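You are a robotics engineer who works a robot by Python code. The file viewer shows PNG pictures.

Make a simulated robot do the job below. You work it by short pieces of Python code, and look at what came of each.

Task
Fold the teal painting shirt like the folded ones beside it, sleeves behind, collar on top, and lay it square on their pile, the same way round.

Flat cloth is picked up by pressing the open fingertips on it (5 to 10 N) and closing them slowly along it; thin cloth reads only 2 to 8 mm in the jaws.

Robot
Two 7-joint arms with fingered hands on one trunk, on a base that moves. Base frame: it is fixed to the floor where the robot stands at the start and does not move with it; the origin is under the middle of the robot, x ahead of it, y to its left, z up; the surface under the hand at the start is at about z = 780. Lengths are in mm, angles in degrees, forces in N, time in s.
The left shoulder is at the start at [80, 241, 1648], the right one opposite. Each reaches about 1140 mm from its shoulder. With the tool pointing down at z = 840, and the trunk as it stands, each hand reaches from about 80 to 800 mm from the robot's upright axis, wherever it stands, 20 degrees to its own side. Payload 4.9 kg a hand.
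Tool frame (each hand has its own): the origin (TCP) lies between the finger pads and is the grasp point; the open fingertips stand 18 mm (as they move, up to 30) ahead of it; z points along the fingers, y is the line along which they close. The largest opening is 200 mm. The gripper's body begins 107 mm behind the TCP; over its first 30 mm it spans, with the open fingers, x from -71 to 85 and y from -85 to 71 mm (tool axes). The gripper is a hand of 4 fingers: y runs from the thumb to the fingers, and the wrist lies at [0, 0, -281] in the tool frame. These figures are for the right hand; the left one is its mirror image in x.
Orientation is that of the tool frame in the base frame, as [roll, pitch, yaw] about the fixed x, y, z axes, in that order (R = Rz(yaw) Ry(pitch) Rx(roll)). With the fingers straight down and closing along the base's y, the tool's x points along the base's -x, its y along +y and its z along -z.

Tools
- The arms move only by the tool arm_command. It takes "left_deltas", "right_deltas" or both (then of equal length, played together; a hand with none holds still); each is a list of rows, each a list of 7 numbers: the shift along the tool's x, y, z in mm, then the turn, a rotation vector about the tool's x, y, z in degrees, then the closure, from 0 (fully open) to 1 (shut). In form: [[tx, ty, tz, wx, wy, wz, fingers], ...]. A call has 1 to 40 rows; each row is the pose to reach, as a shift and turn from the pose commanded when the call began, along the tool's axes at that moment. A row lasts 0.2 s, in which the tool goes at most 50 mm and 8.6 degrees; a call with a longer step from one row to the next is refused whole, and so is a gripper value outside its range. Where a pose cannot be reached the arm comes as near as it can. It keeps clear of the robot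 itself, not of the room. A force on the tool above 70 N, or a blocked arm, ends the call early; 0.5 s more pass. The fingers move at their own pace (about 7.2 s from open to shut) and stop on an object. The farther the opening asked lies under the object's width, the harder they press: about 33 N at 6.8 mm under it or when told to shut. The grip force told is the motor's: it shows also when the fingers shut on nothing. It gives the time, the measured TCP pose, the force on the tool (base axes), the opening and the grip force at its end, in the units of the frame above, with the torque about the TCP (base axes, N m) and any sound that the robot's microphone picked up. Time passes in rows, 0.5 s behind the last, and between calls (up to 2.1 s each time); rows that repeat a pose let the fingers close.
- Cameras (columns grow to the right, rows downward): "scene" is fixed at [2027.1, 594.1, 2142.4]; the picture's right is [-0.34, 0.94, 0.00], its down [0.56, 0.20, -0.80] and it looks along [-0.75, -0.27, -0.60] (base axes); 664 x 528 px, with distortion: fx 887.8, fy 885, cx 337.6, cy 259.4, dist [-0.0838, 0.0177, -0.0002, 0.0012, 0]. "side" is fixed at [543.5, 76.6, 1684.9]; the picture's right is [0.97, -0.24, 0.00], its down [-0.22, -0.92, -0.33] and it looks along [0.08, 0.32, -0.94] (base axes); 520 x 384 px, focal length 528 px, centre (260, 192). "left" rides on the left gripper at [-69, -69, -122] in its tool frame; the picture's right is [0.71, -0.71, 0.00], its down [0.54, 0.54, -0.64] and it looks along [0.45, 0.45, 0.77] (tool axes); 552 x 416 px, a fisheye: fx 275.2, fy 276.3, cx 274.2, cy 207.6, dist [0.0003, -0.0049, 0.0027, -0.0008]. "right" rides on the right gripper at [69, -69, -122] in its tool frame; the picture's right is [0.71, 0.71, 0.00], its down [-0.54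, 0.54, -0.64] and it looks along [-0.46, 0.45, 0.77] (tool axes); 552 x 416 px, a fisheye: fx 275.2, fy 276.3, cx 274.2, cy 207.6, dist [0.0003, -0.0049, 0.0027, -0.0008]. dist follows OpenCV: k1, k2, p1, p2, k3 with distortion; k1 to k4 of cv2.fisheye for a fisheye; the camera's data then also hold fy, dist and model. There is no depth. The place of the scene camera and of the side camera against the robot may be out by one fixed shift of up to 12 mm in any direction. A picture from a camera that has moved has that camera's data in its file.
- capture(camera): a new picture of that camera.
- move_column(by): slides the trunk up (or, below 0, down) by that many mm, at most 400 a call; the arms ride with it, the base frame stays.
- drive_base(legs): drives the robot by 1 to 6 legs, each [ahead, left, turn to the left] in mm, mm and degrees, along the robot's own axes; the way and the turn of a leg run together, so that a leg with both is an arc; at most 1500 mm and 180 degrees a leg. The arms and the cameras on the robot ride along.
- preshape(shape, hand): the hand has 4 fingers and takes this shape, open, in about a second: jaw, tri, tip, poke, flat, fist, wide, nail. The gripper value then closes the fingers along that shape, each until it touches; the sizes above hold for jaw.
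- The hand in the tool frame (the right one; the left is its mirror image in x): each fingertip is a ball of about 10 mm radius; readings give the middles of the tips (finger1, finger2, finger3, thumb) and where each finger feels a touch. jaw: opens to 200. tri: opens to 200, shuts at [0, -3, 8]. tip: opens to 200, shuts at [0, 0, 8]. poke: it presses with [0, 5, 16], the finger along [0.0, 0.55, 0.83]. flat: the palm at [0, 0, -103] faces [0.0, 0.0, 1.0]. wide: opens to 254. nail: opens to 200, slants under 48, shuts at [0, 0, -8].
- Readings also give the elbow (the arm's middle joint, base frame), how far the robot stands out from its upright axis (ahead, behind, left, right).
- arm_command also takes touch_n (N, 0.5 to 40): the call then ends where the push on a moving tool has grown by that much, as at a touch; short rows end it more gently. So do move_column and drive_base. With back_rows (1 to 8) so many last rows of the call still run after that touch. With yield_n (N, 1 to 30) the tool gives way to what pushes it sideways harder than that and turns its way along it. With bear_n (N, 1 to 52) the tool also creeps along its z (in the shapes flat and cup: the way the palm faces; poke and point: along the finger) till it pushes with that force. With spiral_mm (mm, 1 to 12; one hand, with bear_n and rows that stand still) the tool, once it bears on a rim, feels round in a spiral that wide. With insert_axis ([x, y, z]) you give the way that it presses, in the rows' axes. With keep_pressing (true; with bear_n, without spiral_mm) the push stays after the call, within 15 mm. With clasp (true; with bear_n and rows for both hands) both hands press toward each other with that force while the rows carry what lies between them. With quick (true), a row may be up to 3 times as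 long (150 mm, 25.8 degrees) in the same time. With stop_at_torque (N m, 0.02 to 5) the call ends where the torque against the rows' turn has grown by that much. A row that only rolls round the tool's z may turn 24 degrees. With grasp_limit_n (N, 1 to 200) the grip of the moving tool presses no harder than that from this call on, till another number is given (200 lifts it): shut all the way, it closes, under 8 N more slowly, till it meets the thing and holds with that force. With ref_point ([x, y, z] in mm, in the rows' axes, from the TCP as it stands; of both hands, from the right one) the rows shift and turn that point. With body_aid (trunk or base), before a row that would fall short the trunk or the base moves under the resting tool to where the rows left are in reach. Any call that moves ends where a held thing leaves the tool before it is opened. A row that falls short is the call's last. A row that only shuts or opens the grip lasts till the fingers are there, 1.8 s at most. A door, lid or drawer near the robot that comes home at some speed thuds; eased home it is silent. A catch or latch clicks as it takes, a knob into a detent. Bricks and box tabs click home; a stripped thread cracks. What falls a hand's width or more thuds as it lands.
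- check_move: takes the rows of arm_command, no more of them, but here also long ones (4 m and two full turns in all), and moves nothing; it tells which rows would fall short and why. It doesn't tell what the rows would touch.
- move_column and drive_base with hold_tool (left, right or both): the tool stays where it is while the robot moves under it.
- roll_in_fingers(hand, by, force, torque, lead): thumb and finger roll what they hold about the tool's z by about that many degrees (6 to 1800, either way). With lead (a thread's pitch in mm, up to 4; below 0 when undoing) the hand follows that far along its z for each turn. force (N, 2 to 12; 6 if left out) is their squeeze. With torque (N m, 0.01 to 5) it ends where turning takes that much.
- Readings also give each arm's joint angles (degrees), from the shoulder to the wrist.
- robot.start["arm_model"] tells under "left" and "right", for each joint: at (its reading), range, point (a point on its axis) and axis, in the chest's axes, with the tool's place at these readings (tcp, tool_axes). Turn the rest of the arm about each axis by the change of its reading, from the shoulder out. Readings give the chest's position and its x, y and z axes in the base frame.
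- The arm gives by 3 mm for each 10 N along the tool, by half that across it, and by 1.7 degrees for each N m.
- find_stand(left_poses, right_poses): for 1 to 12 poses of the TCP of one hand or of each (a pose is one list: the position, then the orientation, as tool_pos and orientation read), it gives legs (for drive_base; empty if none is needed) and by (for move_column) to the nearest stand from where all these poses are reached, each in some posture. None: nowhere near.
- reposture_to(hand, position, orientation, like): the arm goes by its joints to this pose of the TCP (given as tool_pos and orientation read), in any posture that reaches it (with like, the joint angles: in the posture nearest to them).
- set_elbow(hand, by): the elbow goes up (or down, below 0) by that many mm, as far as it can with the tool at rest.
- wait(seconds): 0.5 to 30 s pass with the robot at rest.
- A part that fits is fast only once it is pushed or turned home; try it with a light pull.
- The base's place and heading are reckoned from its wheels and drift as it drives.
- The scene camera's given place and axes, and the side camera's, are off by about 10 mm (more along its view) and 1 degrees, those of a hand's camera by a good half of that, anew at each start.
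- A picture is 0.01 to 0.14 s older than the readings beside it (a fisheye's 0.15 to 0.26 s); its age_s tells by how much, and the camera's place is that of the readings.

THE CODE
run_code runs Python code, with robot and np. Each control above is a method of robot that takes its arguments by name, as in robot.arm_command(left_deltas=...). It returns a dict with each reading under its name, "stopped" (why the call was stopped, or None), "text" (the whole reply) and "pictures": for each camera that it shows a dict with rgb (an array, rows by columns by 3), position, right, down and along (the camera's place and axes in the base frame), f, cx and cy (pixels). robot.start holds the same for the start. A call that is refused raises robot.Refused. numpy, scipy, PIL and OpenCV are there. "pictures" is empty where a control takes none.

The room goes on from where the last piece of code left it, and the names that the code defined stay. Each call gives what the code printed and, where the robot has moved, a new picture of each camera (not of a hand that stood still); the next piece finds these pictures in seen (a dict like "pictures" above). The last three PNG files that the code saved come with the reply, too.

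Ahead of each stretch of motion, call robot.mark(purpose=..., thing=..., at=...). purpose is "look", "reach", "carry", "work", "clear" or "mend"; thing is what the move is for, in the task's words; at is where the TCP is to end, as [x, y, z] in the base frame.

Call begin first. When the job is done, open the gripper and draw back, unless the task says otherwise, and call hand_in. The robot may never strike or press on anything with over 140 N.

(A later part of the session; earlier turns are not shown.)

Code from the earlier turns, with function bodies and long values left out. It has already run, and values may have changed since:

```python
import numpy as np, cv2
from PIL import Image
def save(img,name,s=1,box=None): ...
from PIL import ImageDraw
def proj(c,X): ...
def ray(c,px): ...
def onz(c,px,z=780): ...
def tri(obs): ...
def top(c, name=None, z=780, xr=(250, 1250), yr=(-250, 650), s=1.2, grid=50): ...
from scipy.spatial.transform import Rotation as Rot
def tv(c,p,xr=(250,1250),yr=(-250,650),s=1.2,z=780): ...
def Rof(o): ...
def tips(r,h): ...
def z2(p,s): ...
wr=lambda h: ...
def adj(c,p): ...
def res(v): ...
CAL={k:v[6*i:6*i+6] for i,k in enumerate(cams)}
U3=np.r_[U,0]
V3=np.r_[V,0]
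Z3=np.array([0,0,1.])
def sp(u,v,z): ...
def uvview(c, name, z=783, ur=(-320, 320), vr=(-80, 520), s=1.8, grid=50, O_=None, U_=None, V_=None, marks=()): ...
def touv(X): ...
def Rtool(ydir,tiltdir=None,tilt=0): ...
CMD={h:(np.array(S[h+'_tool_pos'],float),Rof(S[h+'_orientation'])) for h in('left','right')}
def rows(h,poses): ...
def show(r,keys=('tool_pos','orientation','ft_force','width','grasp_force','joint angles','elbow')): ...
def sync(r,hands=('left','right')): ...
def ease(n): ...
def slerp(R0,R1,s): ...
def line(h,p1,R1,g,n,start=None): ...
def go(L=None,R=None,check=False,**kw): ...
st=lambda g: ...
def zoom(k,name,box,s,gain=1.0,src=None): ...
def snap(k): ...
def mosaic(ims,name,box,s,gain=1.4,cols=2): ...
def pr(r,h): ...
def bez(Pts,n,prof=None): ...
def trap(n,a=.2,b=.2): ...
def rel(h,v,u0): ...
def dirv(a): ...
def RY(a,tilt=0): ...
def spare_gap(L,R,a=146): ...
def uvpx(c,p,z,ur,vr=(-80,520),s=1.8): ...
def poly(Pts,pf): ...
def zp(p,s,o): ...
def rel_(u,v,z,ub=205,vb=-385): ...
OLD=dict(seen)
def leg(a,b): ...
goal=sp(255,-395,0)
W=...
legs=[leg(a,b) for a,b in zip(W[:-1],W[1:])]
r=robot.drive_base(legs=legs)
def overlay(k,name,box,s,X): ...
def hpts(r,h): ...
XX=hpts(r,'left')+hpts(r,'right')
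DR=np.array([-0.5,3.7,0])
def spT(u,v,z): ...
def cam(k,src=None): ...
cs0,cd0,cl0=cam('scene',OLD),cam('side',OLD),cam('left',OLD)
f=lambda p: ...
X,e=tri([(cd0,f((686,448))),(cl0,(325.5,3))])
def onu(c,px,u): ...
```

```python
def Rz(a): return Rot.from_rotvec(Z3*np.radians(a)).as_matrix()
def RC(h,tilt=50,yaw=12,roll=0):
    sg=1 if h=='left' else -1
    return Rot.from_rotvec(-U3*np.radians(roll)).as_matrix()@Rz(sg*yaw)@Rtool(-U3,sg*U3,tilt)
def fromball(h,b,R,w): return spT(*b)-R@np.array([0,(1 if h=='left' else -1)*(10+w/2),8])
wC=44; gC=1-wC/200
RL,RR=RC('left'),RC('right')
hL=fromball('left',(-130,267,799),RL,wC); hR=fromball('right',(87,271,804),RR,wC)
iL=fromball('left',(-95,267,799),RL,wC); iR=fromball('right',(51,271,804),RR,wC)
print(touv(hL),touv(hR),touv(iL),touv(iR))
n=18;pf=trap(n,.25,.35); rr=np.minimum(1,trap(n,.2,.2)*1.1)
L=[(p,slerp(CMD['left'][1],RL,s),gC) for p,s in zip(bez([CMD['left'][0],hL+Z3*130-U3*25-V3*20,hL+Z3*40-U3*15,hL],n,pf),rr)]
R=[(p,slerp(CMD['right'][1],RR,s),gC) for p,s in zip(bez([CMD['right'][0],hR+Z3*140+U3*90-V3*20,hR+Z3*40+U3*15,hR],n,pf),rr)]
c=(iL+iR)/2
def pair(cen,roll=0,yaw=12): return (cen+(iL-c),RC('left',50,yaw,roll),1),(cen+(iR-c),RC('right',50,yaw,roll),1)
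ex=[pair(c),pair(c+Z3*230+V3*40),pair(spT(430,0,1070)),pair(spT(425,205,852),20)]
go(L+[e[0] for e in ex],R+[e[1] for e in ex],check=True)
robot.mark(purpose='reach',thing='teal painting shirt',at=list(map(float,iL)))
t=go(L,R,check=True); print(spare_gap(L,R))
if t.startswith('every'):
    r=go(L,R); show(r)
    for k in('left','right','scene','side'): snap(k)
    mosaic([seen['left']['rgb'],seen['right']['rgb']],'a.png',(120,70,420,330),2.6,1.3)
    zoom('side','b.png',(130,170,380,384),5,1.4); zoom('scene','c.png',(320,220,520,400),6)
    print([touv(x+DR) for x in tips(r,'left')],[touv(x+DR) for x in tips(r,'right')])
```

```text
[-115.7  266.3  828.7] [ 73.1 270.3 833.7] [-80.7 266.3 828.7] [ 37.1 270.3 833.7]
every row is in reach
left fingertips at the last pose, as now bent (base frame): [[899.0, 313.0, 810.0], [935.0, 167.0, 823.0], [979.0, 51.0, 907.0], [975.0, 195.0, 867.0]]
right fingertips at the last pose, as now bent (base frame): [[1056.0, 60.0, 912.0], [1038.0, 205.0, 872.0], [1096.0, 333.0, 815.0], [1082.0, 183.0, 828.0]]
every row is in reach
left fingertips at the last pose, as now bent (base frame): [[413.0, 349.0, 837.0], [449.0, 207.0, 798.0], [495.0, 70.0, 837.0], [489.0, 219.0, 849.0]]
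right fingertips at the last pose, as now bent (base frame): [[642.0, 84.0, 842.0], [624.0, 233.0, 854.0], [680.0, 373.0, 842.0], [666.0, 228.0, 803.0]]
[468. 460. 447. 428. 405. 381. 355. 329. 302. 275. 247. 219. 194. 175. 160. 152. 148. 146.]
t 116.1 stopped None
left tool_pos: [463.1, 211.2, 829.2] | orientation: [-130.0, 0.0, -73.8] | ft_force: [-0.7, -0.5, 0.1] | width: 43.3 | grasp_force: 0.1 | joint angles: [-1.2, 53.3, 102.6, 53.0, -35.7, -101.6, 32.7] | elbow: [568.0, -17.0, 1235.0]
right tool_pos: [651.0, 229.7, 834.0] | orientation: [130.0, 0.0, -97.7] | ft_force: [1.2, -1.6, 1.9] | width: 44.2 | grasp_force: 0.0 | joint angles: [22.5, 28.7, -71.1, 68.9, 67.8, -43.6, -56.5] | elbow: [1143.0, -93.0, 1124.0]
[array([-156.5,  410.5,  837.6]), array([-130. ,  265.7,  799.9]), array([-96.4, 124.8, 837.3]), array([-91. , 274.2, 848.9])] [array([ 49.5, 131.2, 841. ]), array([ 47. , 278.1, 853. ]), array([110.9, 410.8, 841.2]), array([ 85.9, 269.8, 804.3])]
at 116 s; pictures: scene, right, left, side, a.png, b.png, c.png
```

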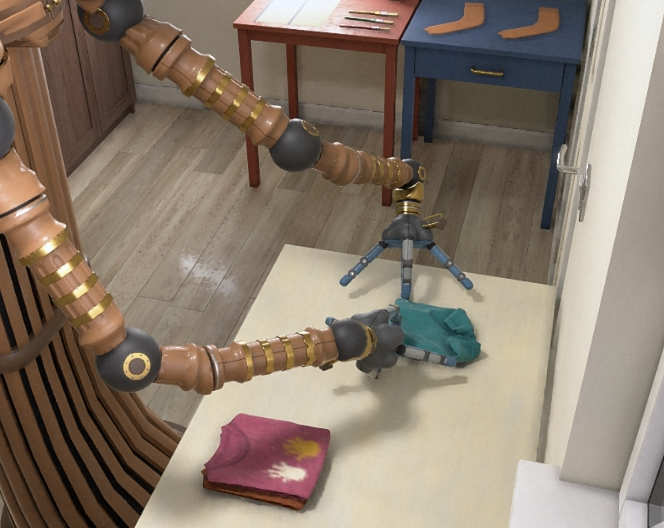

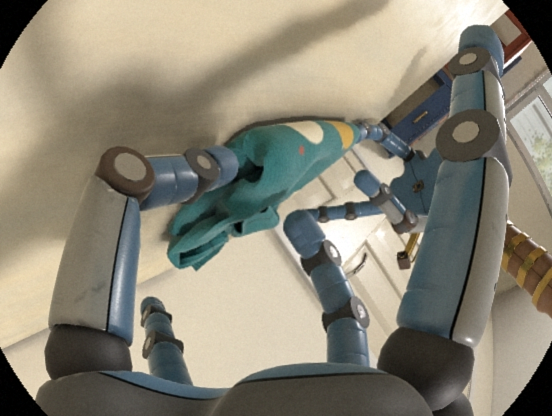

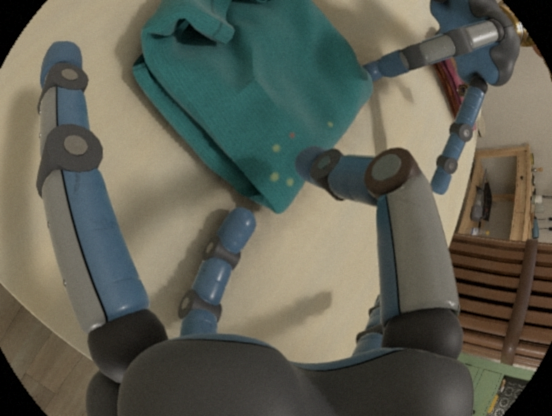

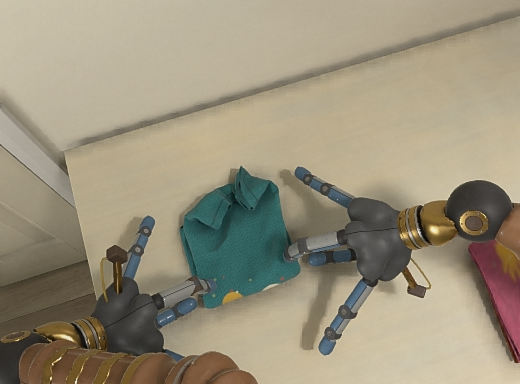

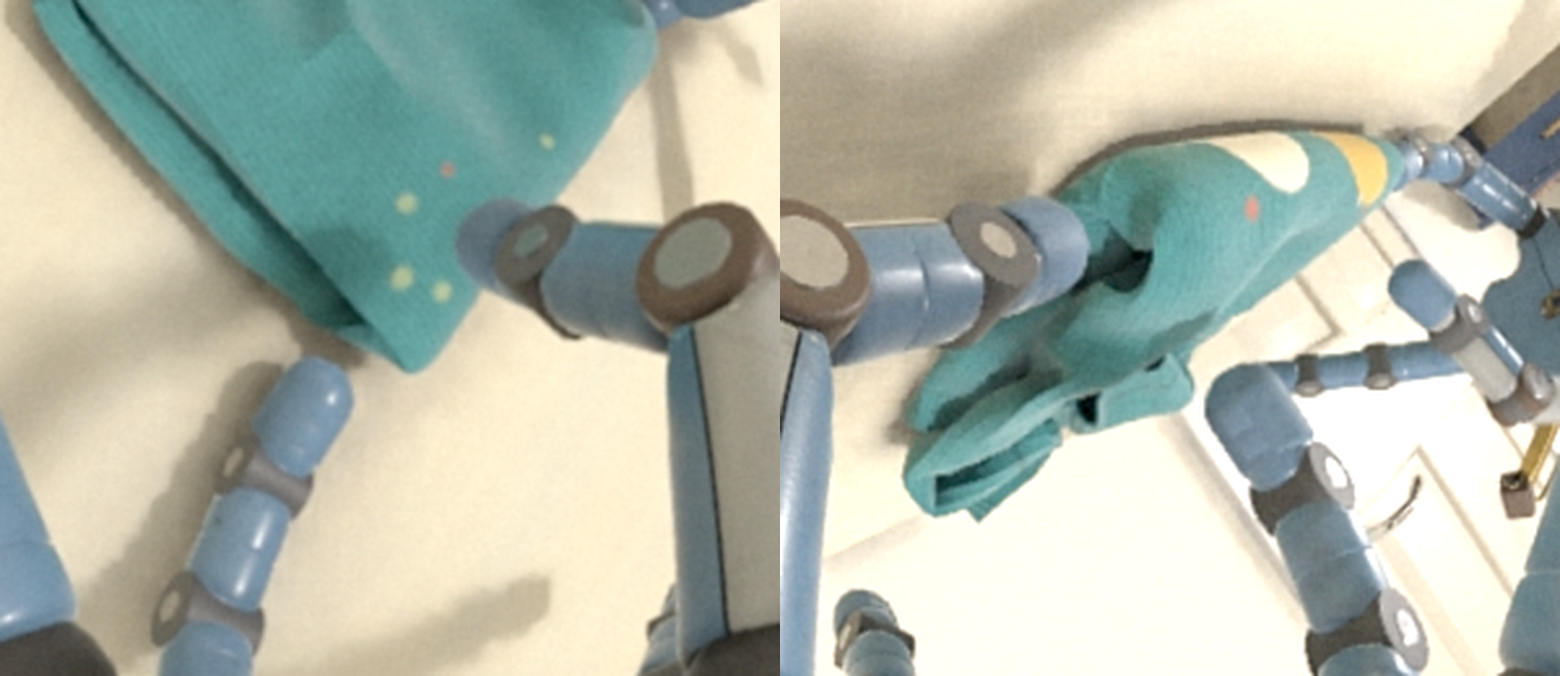

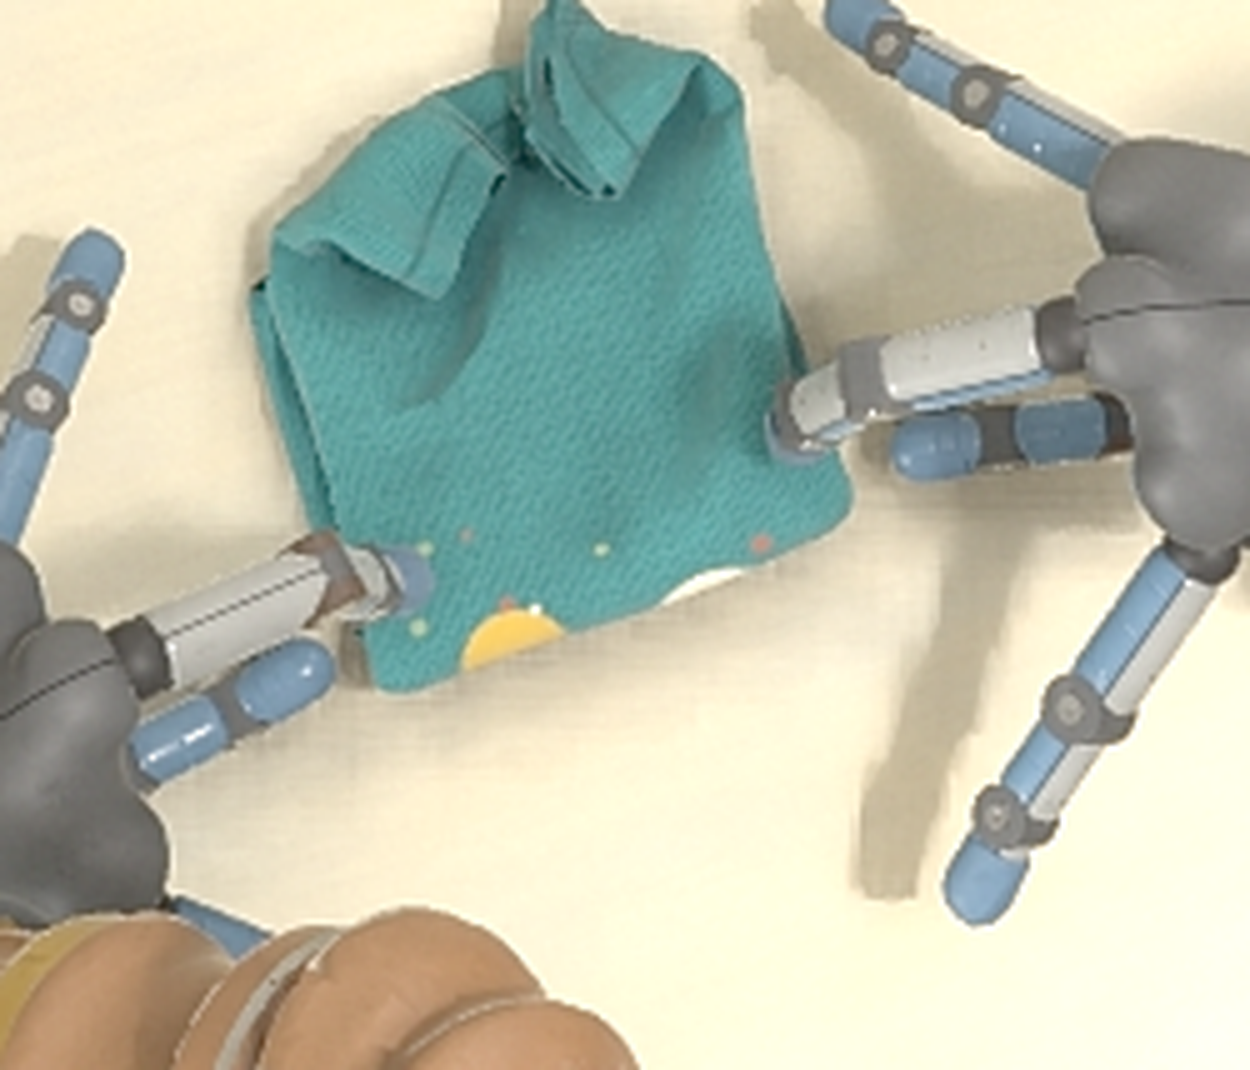

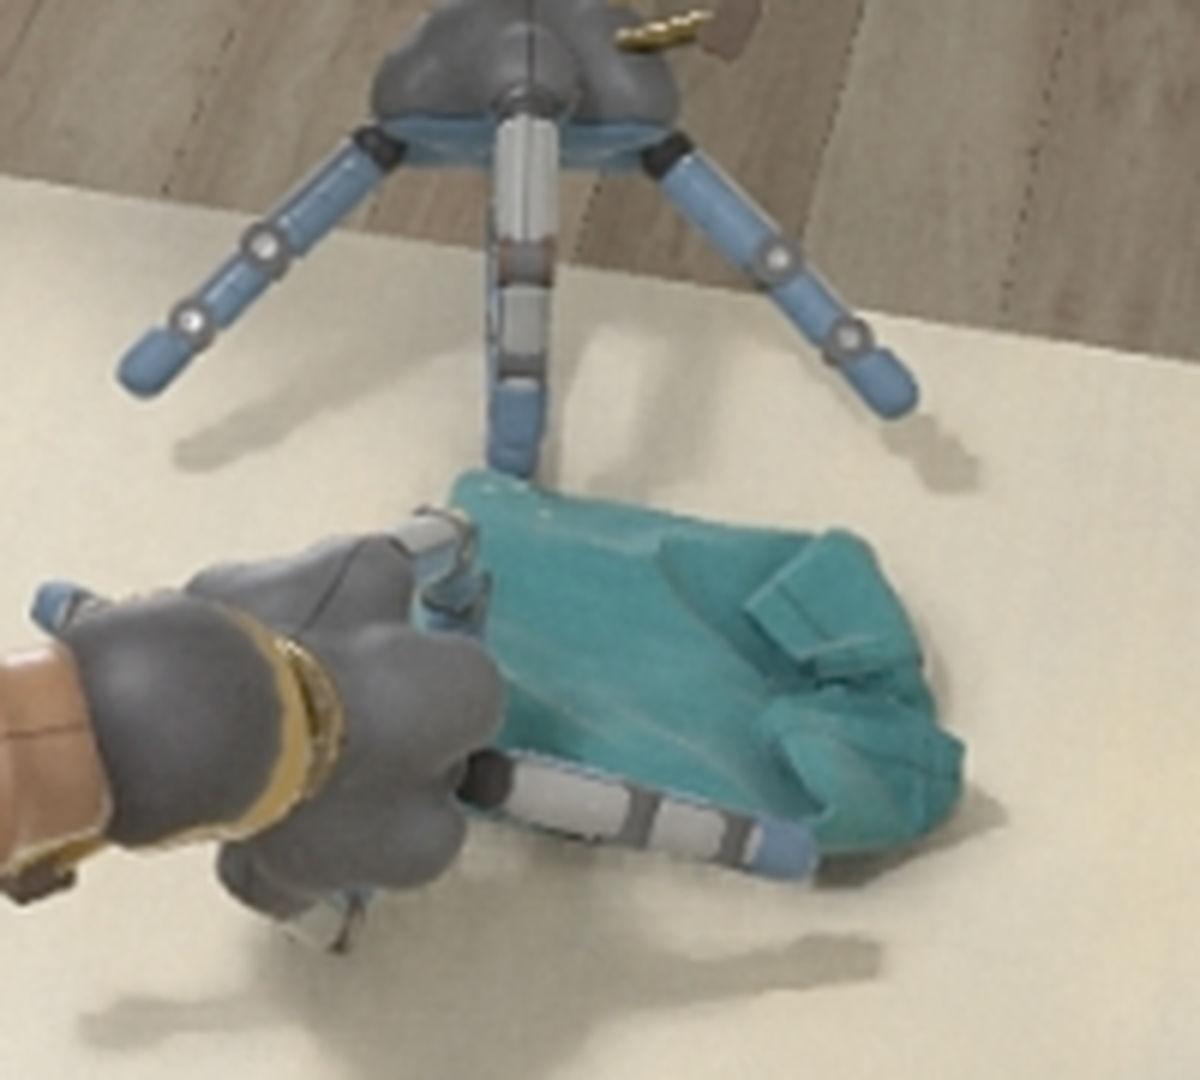

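```python
cl,cr,cs,cd=cam('left'),cam('right'),cam('scene'),cam('side')
X,e=tri([(cr,(252.7,173)),(cs0,(391.9,345.6))]); print('hole',touv(X),e)
for n_,p in [('hole',(252.7,173)),('hole top',(262,168)),('hole floor',(240,165))]: print(n_,onu(cr,p,56))
for n_,p in [('gap end',(362,318)),('bottom edge',(330,328)),('top corner',(412,372))]: print(n_,[touv(onz(cl,zp(p,2.6,(120,70)),z)) for z in(792,800,808)])
sync(r)
iL=fromball('left',(-95,270,798),RL,wC); iR=fromball('right',(50,271,804),RR,wC)
def ins(h,p1):
    p0,R0=CMD[h]; d=p1-p0; du=(d@U3)*U3; rest=d-du; pf=trap(9,.2,.3)
    return [(p0+du*s+rest*min(1,s*3),RC(h),gC) for s in pf]
if abs(touv(X)[2]-804)<4 and abs(touv(X)[1]-271)<5:
    r=go(ins('left',iL),ins('right',iR)); show(r,('tool_pos','ft_force'))
    for k in('left','right','scene','side'): snap(k)
    mosaic([seen['left']['rgb'],seen['right']['rgb']],'a.png',(150,100,370,290),3.5,1.3)
    zoom('side','b.png',(150,170,350,350),6,1.4); zoom('scene','c.png',(340,260,500,390),7)
```

```text
hole [ 64.7 275.  813.9] [array([-2.7, -0.6]), array([-0.2, -0.7])]
hole [ 56.  280.5 812.1]
hole top [ 56.  272.1 814.4]
hole floor [ 56.  285.6 801.5]
gap end [array([-103.9,  267.9,  792. ]), array([-107.5,  270.8,  800. ]), array([-111.1,  273.6,  808. ])]
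bottom edge [array([-113.2,  273. ,  792. ]), array([-116.3,  275.6,  800. ]), array([-119.5,  278.3,  808. ])]
top corner [array([-103. ,  245.2,  792. ]), array([-106.6,  249.1,  800. ]), array([-110.2,  253. ,  808. ])]
at 116 s; pictures: none, as the robot has not moved
```

```python
XL=[x+DR for x in tips(r,'left')]; XR=[x+DR for x in tips(r,'right')]
dots=[sp(-87.4,264.6,814.1),sp(-93.2,275.1,812.4),sp(-78.2,288.5,813.6),sp(-23.1,269.6,815.6),sp(27.6,254.9,816.9)]
overlay('right','a.png',np.array([130,20,520,330]),3.4,XR+XL+dots); overlay('left','b.png',np.array([20,20,470,270]),3,XL+XR+dots); overlay('side','c.png',np.array([130,150,380,370]),5,XL+XR+dots)
```

```text
at 116 s; pictures: a.png, b.png, c.png
```

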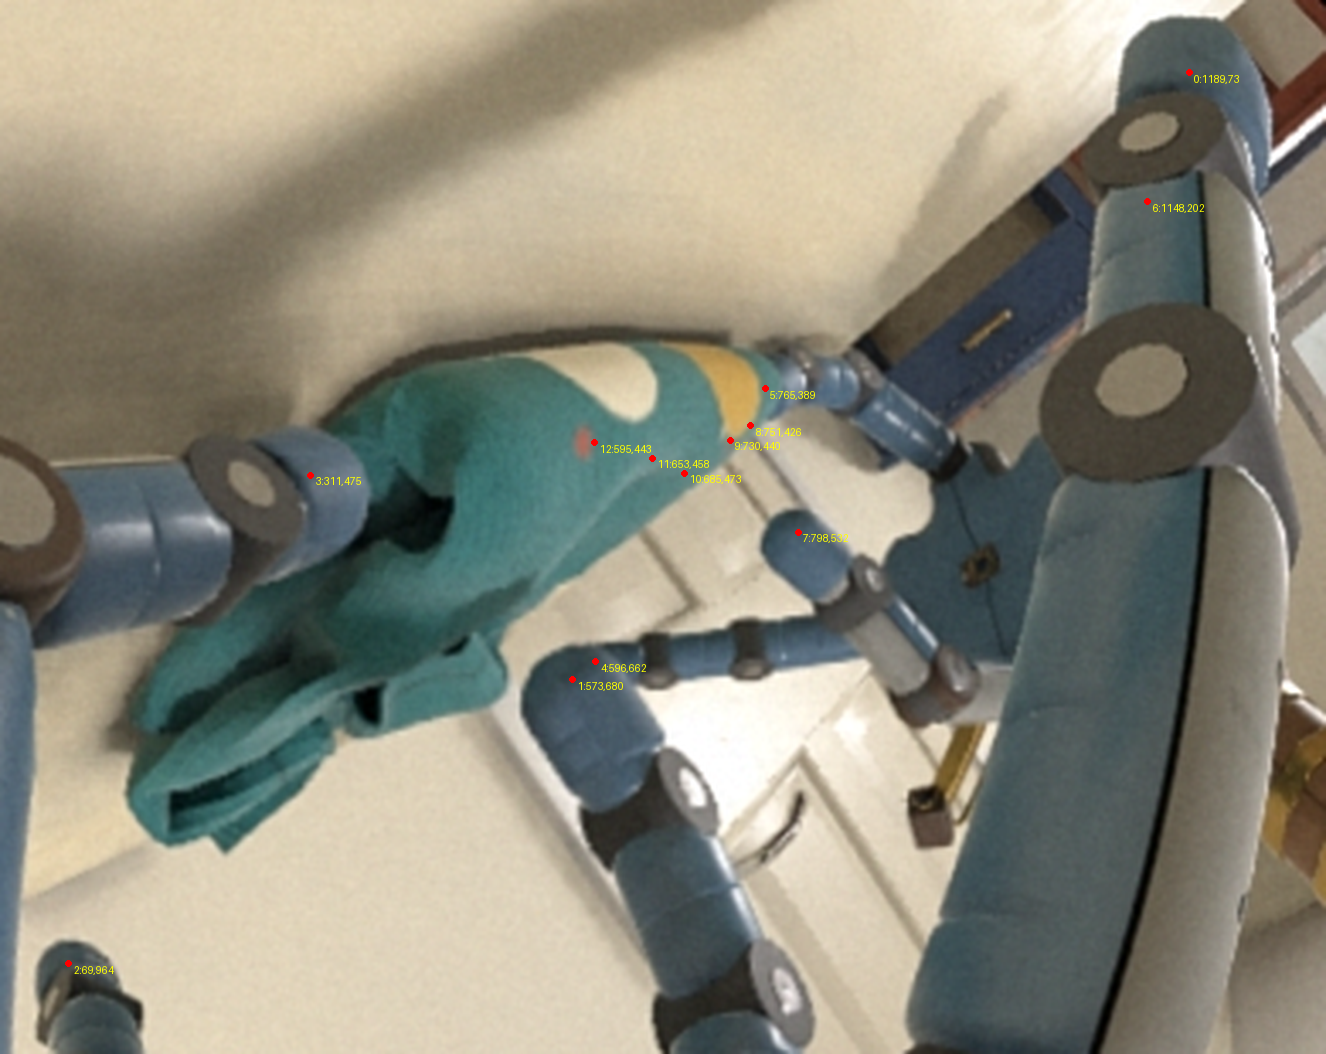

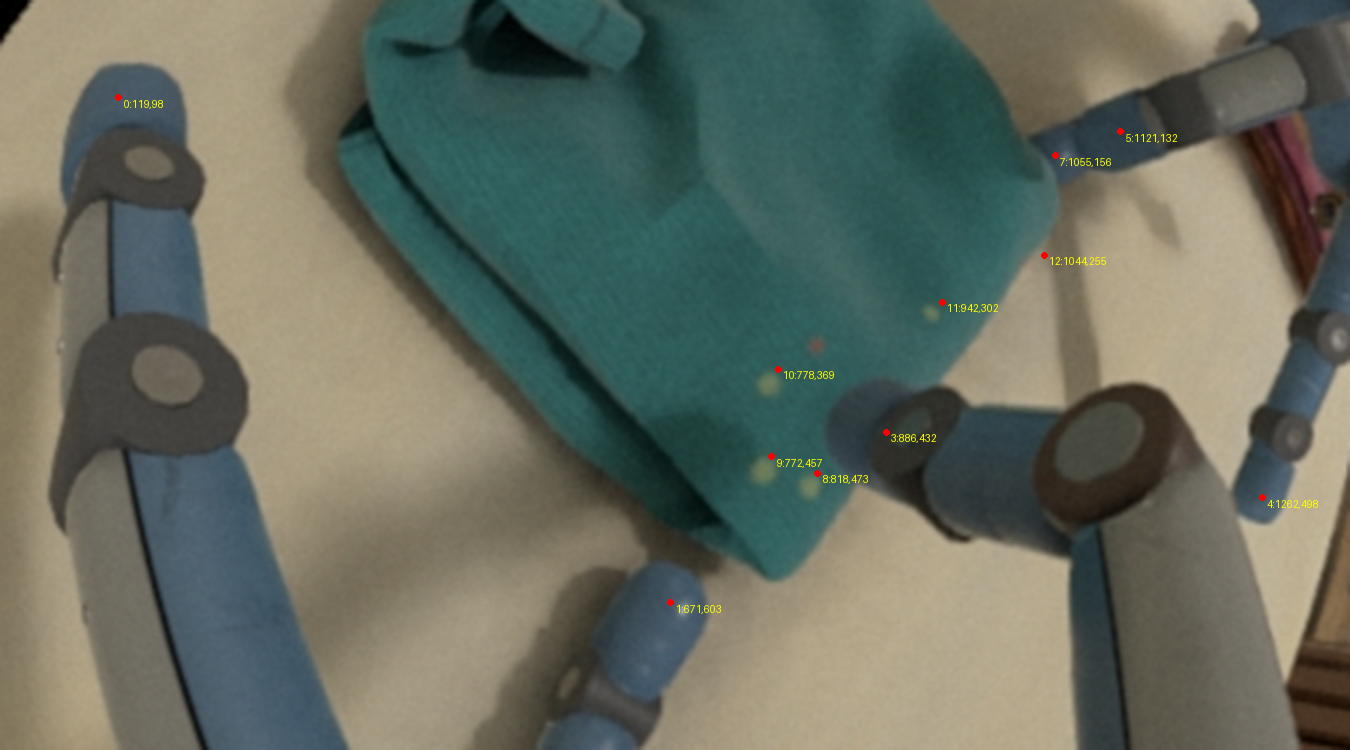

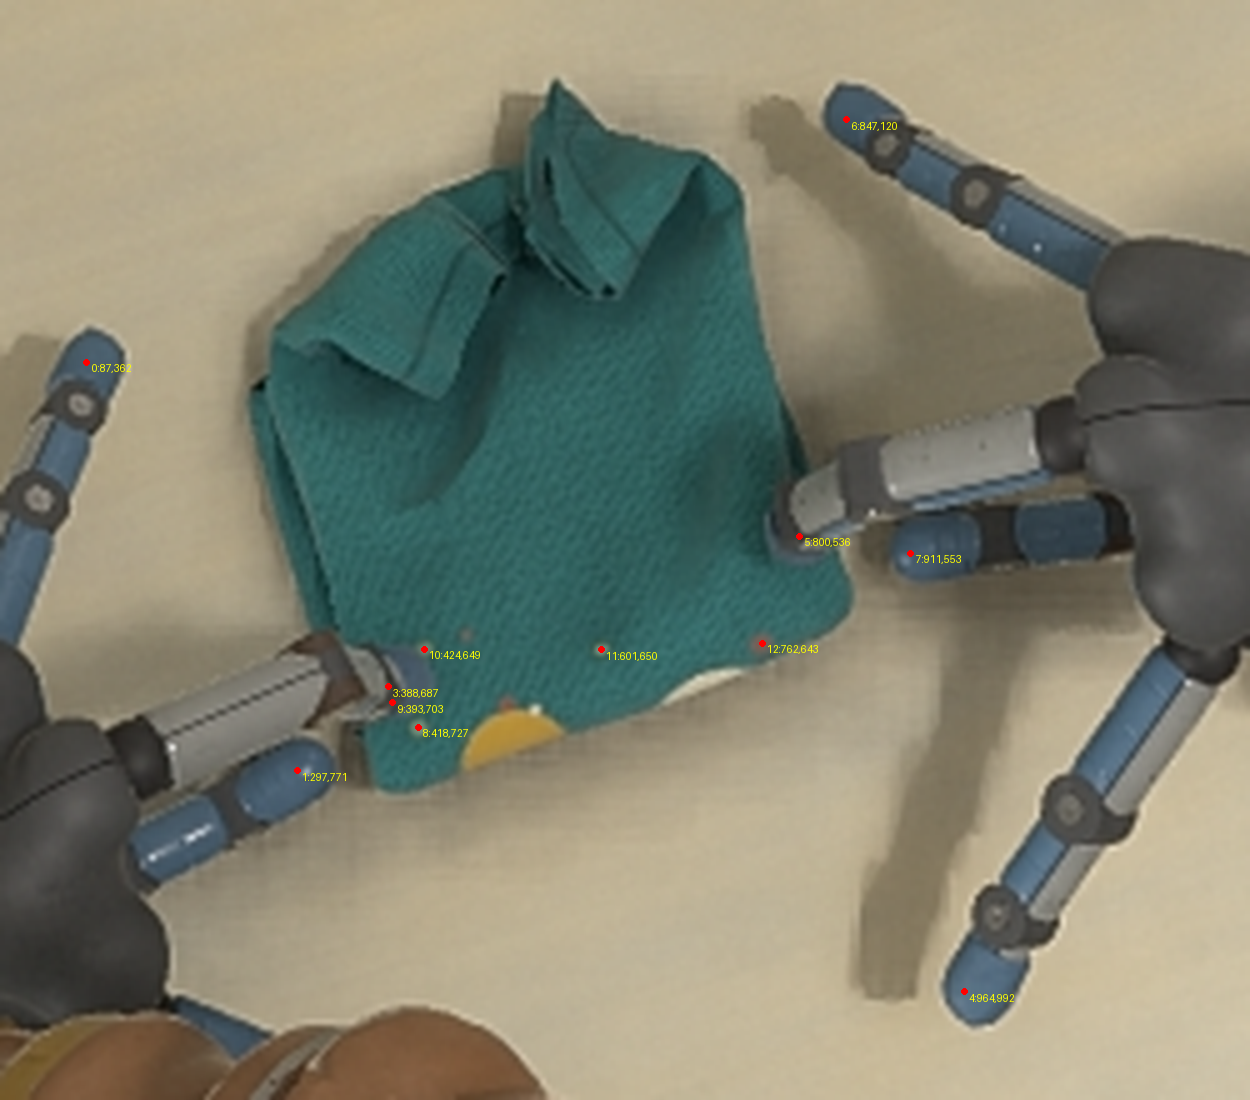

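```python
DR=DR+2.3*U3+1.2*V3
iL=fromball('left',(-93,271,799),RL,wC); iR=fromball('right',(50,273,807),RR,wC)
r=go(ins('left',iL),ins('right',iR)); show(r,('tool_pos','ft_force'))
for k in('left','right','scene','side'): snap(k)
mosaic([seen['left']['rgb'],seen['right']['rgb']],'a.png',(150,100,370,290),3.5,1.3)
zoom('side','b.png',(150,170,350,350),6,1.4); zoom('scene','c.png',(340,260,500,390),7)
```

```text
t 118.4 stopped None
left tool_pos: [497.6, 218.2, 828.3] | ft_force: [-1.7, -0.2, 0.0]
right tool_pos: [611.9, 228.7, 836.2] | ft_force: [1.6, -0.9, -0.5]
at 119 s; pictures: scene, right, left, side, a.png, b.png, c.png
```

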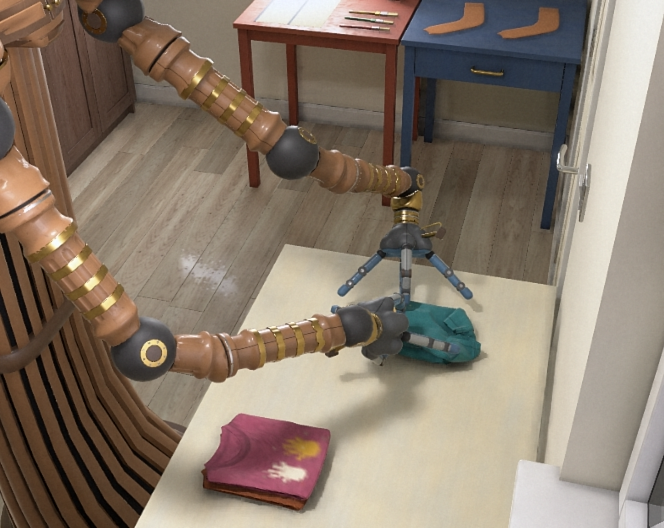

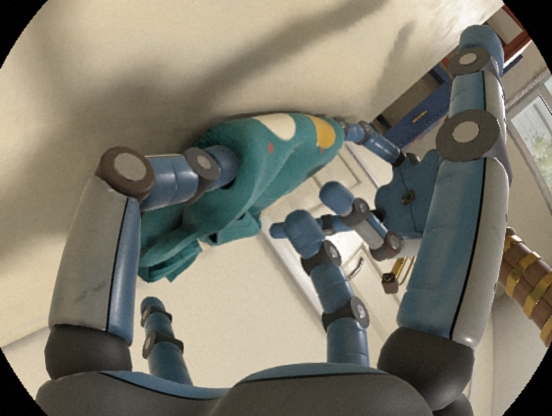

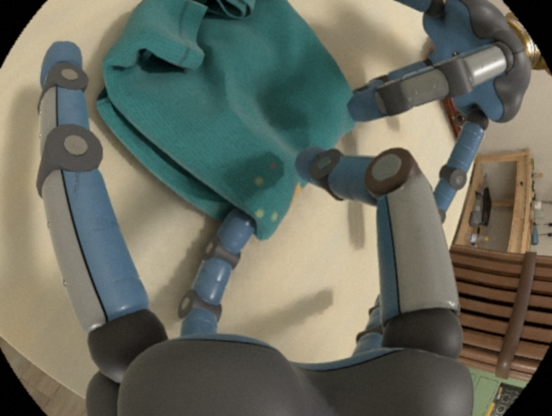

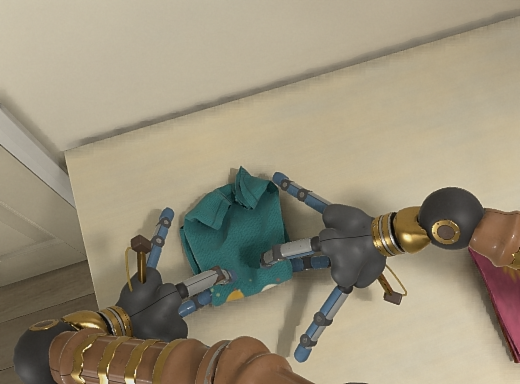

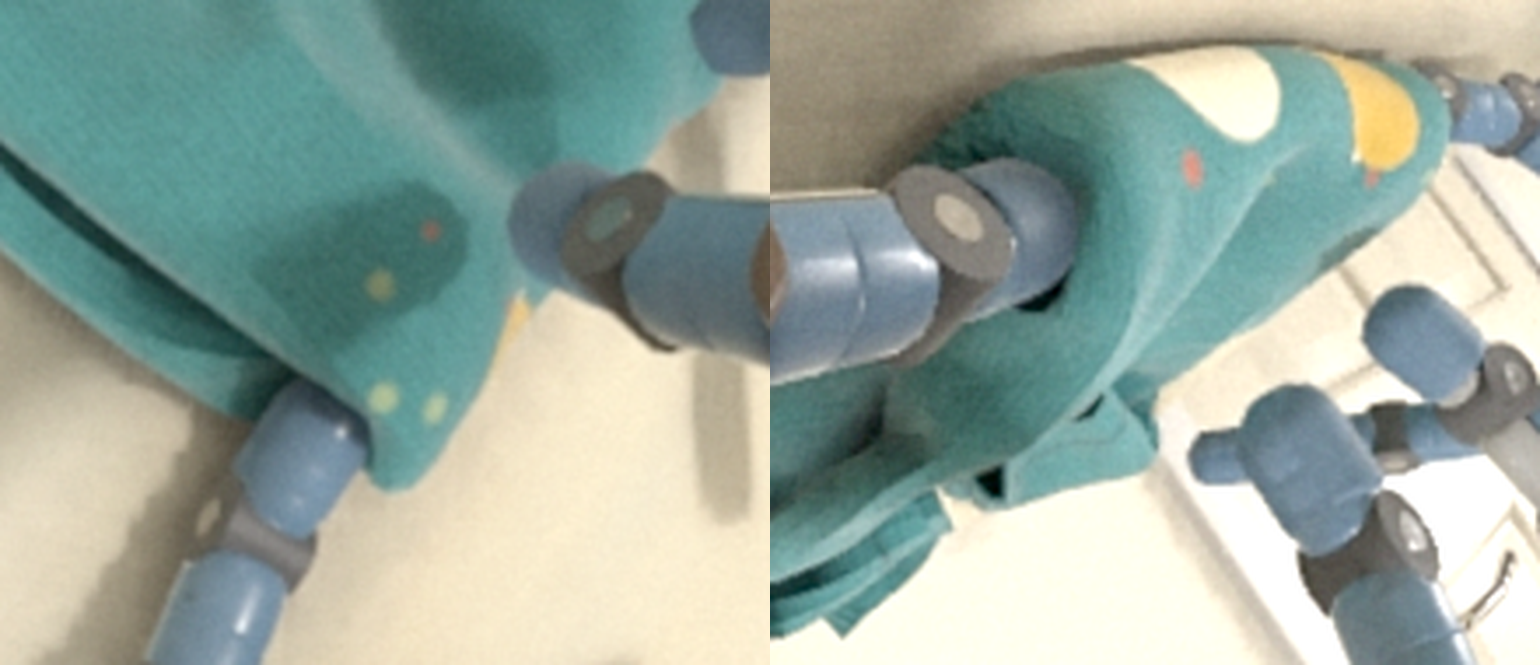

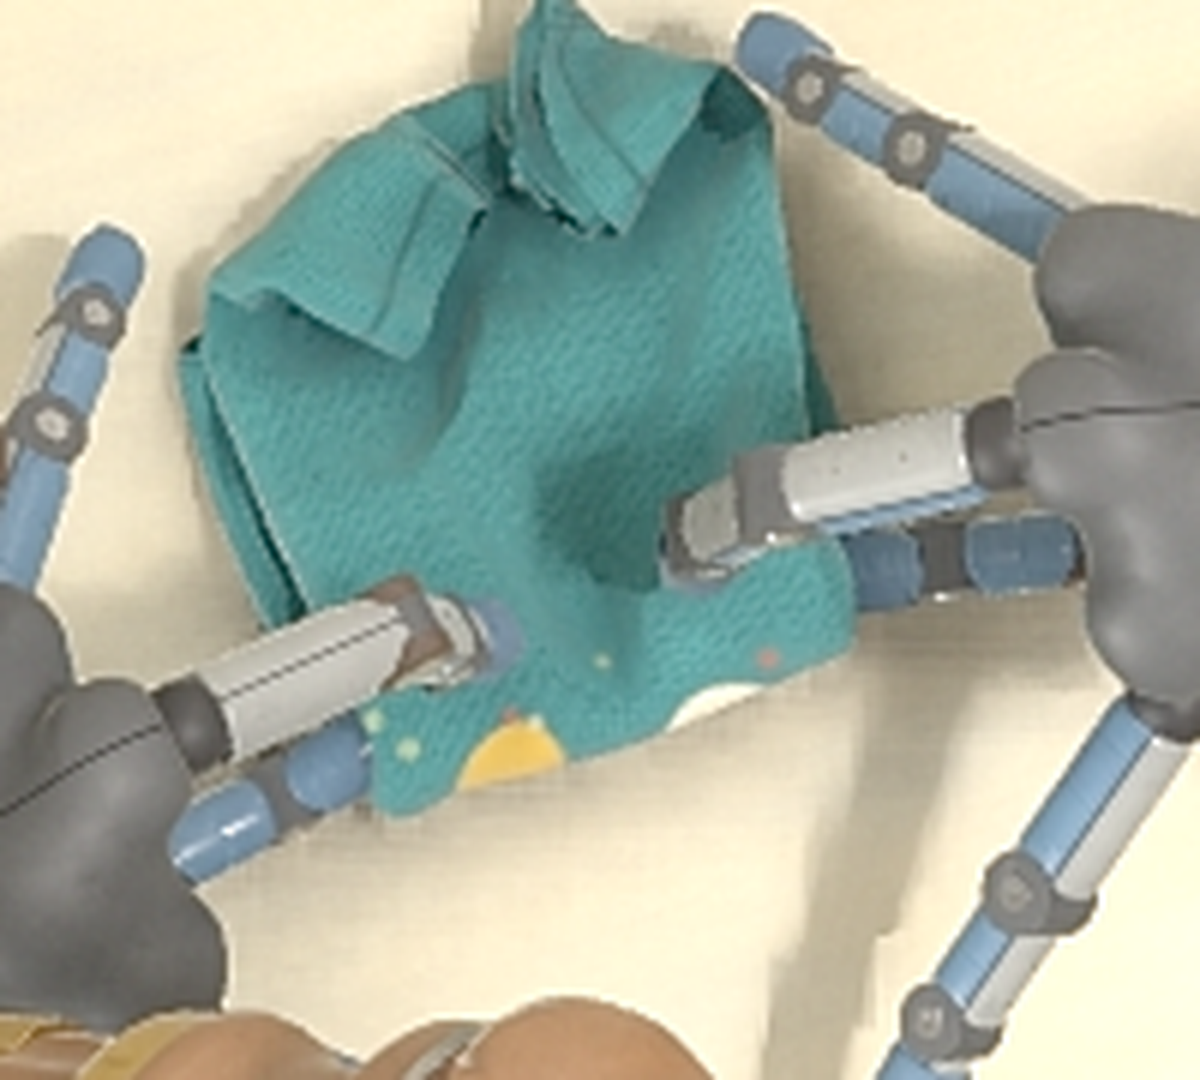

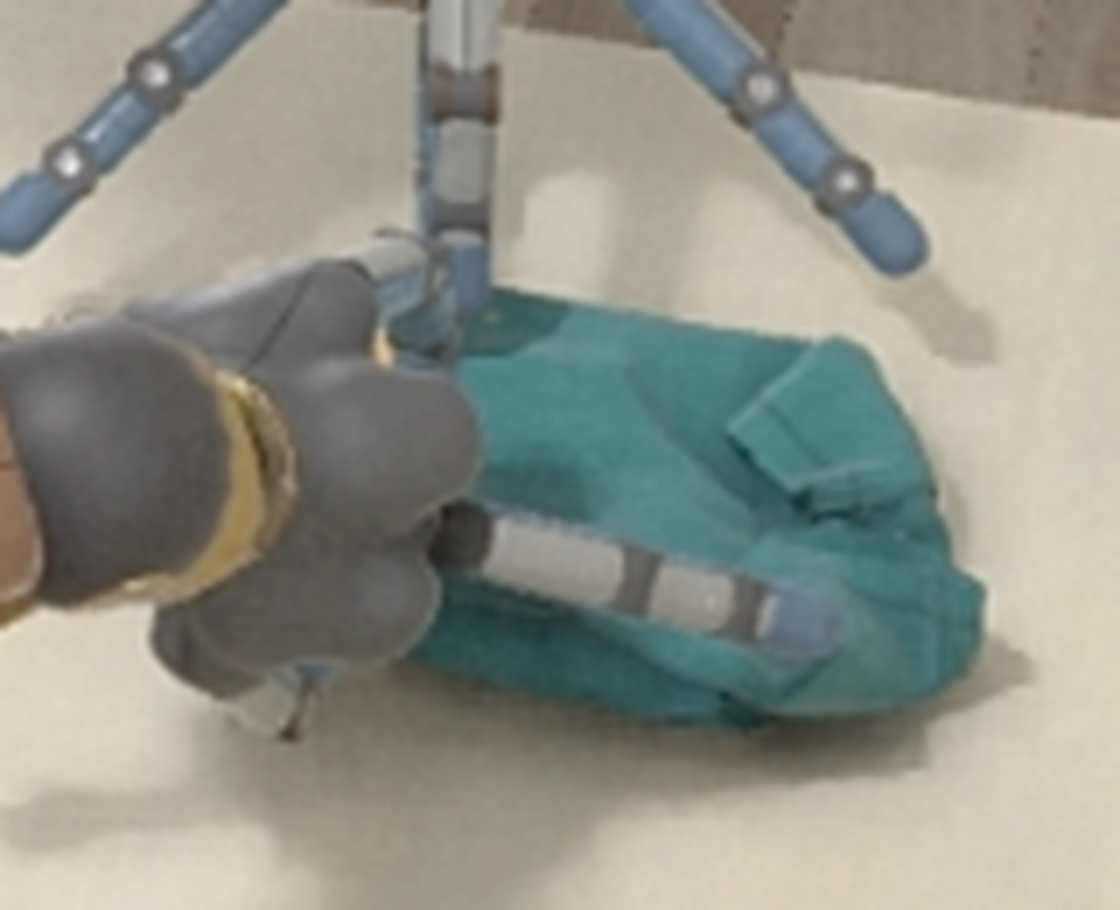

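```python
def clo(h,b,n=8):
    Q=[]
    for i in range(1,n+1):
        s=i/n; Rr=RC(h,50-5*min(1,2*s)); Q.append((fromball(h,(b[0],b[1],b[2]+6*s),Rr,wC*(1-s)+2*s),Rr,1))
    return Q+[Q[-1]]*3
L=clo('left',(-93,271,799)); R=clo('right',(50,273,807))
t=go(L,R,check=True)
if t.startswith('every'):
    r=go(L,R); pr(r,'left'); pr(r,'right')
    for k in('left','right','scene','side'): snap(k)
    mosaic([seen['left']['rgb'],seen['right']['rgb']],'a.png',(150,100,370,290),3.5,1.3)
    zoom('side','b.png',(150,170,350,350),6,1.4); zoom('scene','c.png',(340,260,500,390),7)
```

```text
every row is in reach
left fingertips at the last pose, as now bent (base frame): [[436.0, 352.0, 827.0], [470.0, 210.0, 790.0], [519.0, 73.0, 827.0], [513.0, 223.0, 835.0]]
right fingertips at the last pose, as now bent (base frame): [[614.0, 84.0, 834.0], [596.0, 230.0, 843.0], [651.0, 368.0, 834.0], [641.0, 225.0, 798.0]]
121.2 None tool_pos=[485.9, 214.8, 818.1] ft_force=[-1.5, 0.3, -0.5] width=0.0 grasp_force=33.8 fingertips=[[-129.2, 0.1, -0.8], [-0.7, 11.3, 11.1], [129.1, 0.0, 0.1], [-1.0, -7.5, 12.3]] touch=None
121.2 None tool_pos=[624.1, 227.0, 826.1] ft_force=[1.4, -1.3, 0.5] width=0.0 grasp_force=32.8 fingertips=[[130.0, 0.0, -2.5], [-0.5, 7.0, 11.3], [-129.8, 0.0, -1.5], [0.7, -12.2, 10.8]] touch=None
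at 121 s; pictures: scene, right, left, side, a.png, b.png, c.png
```

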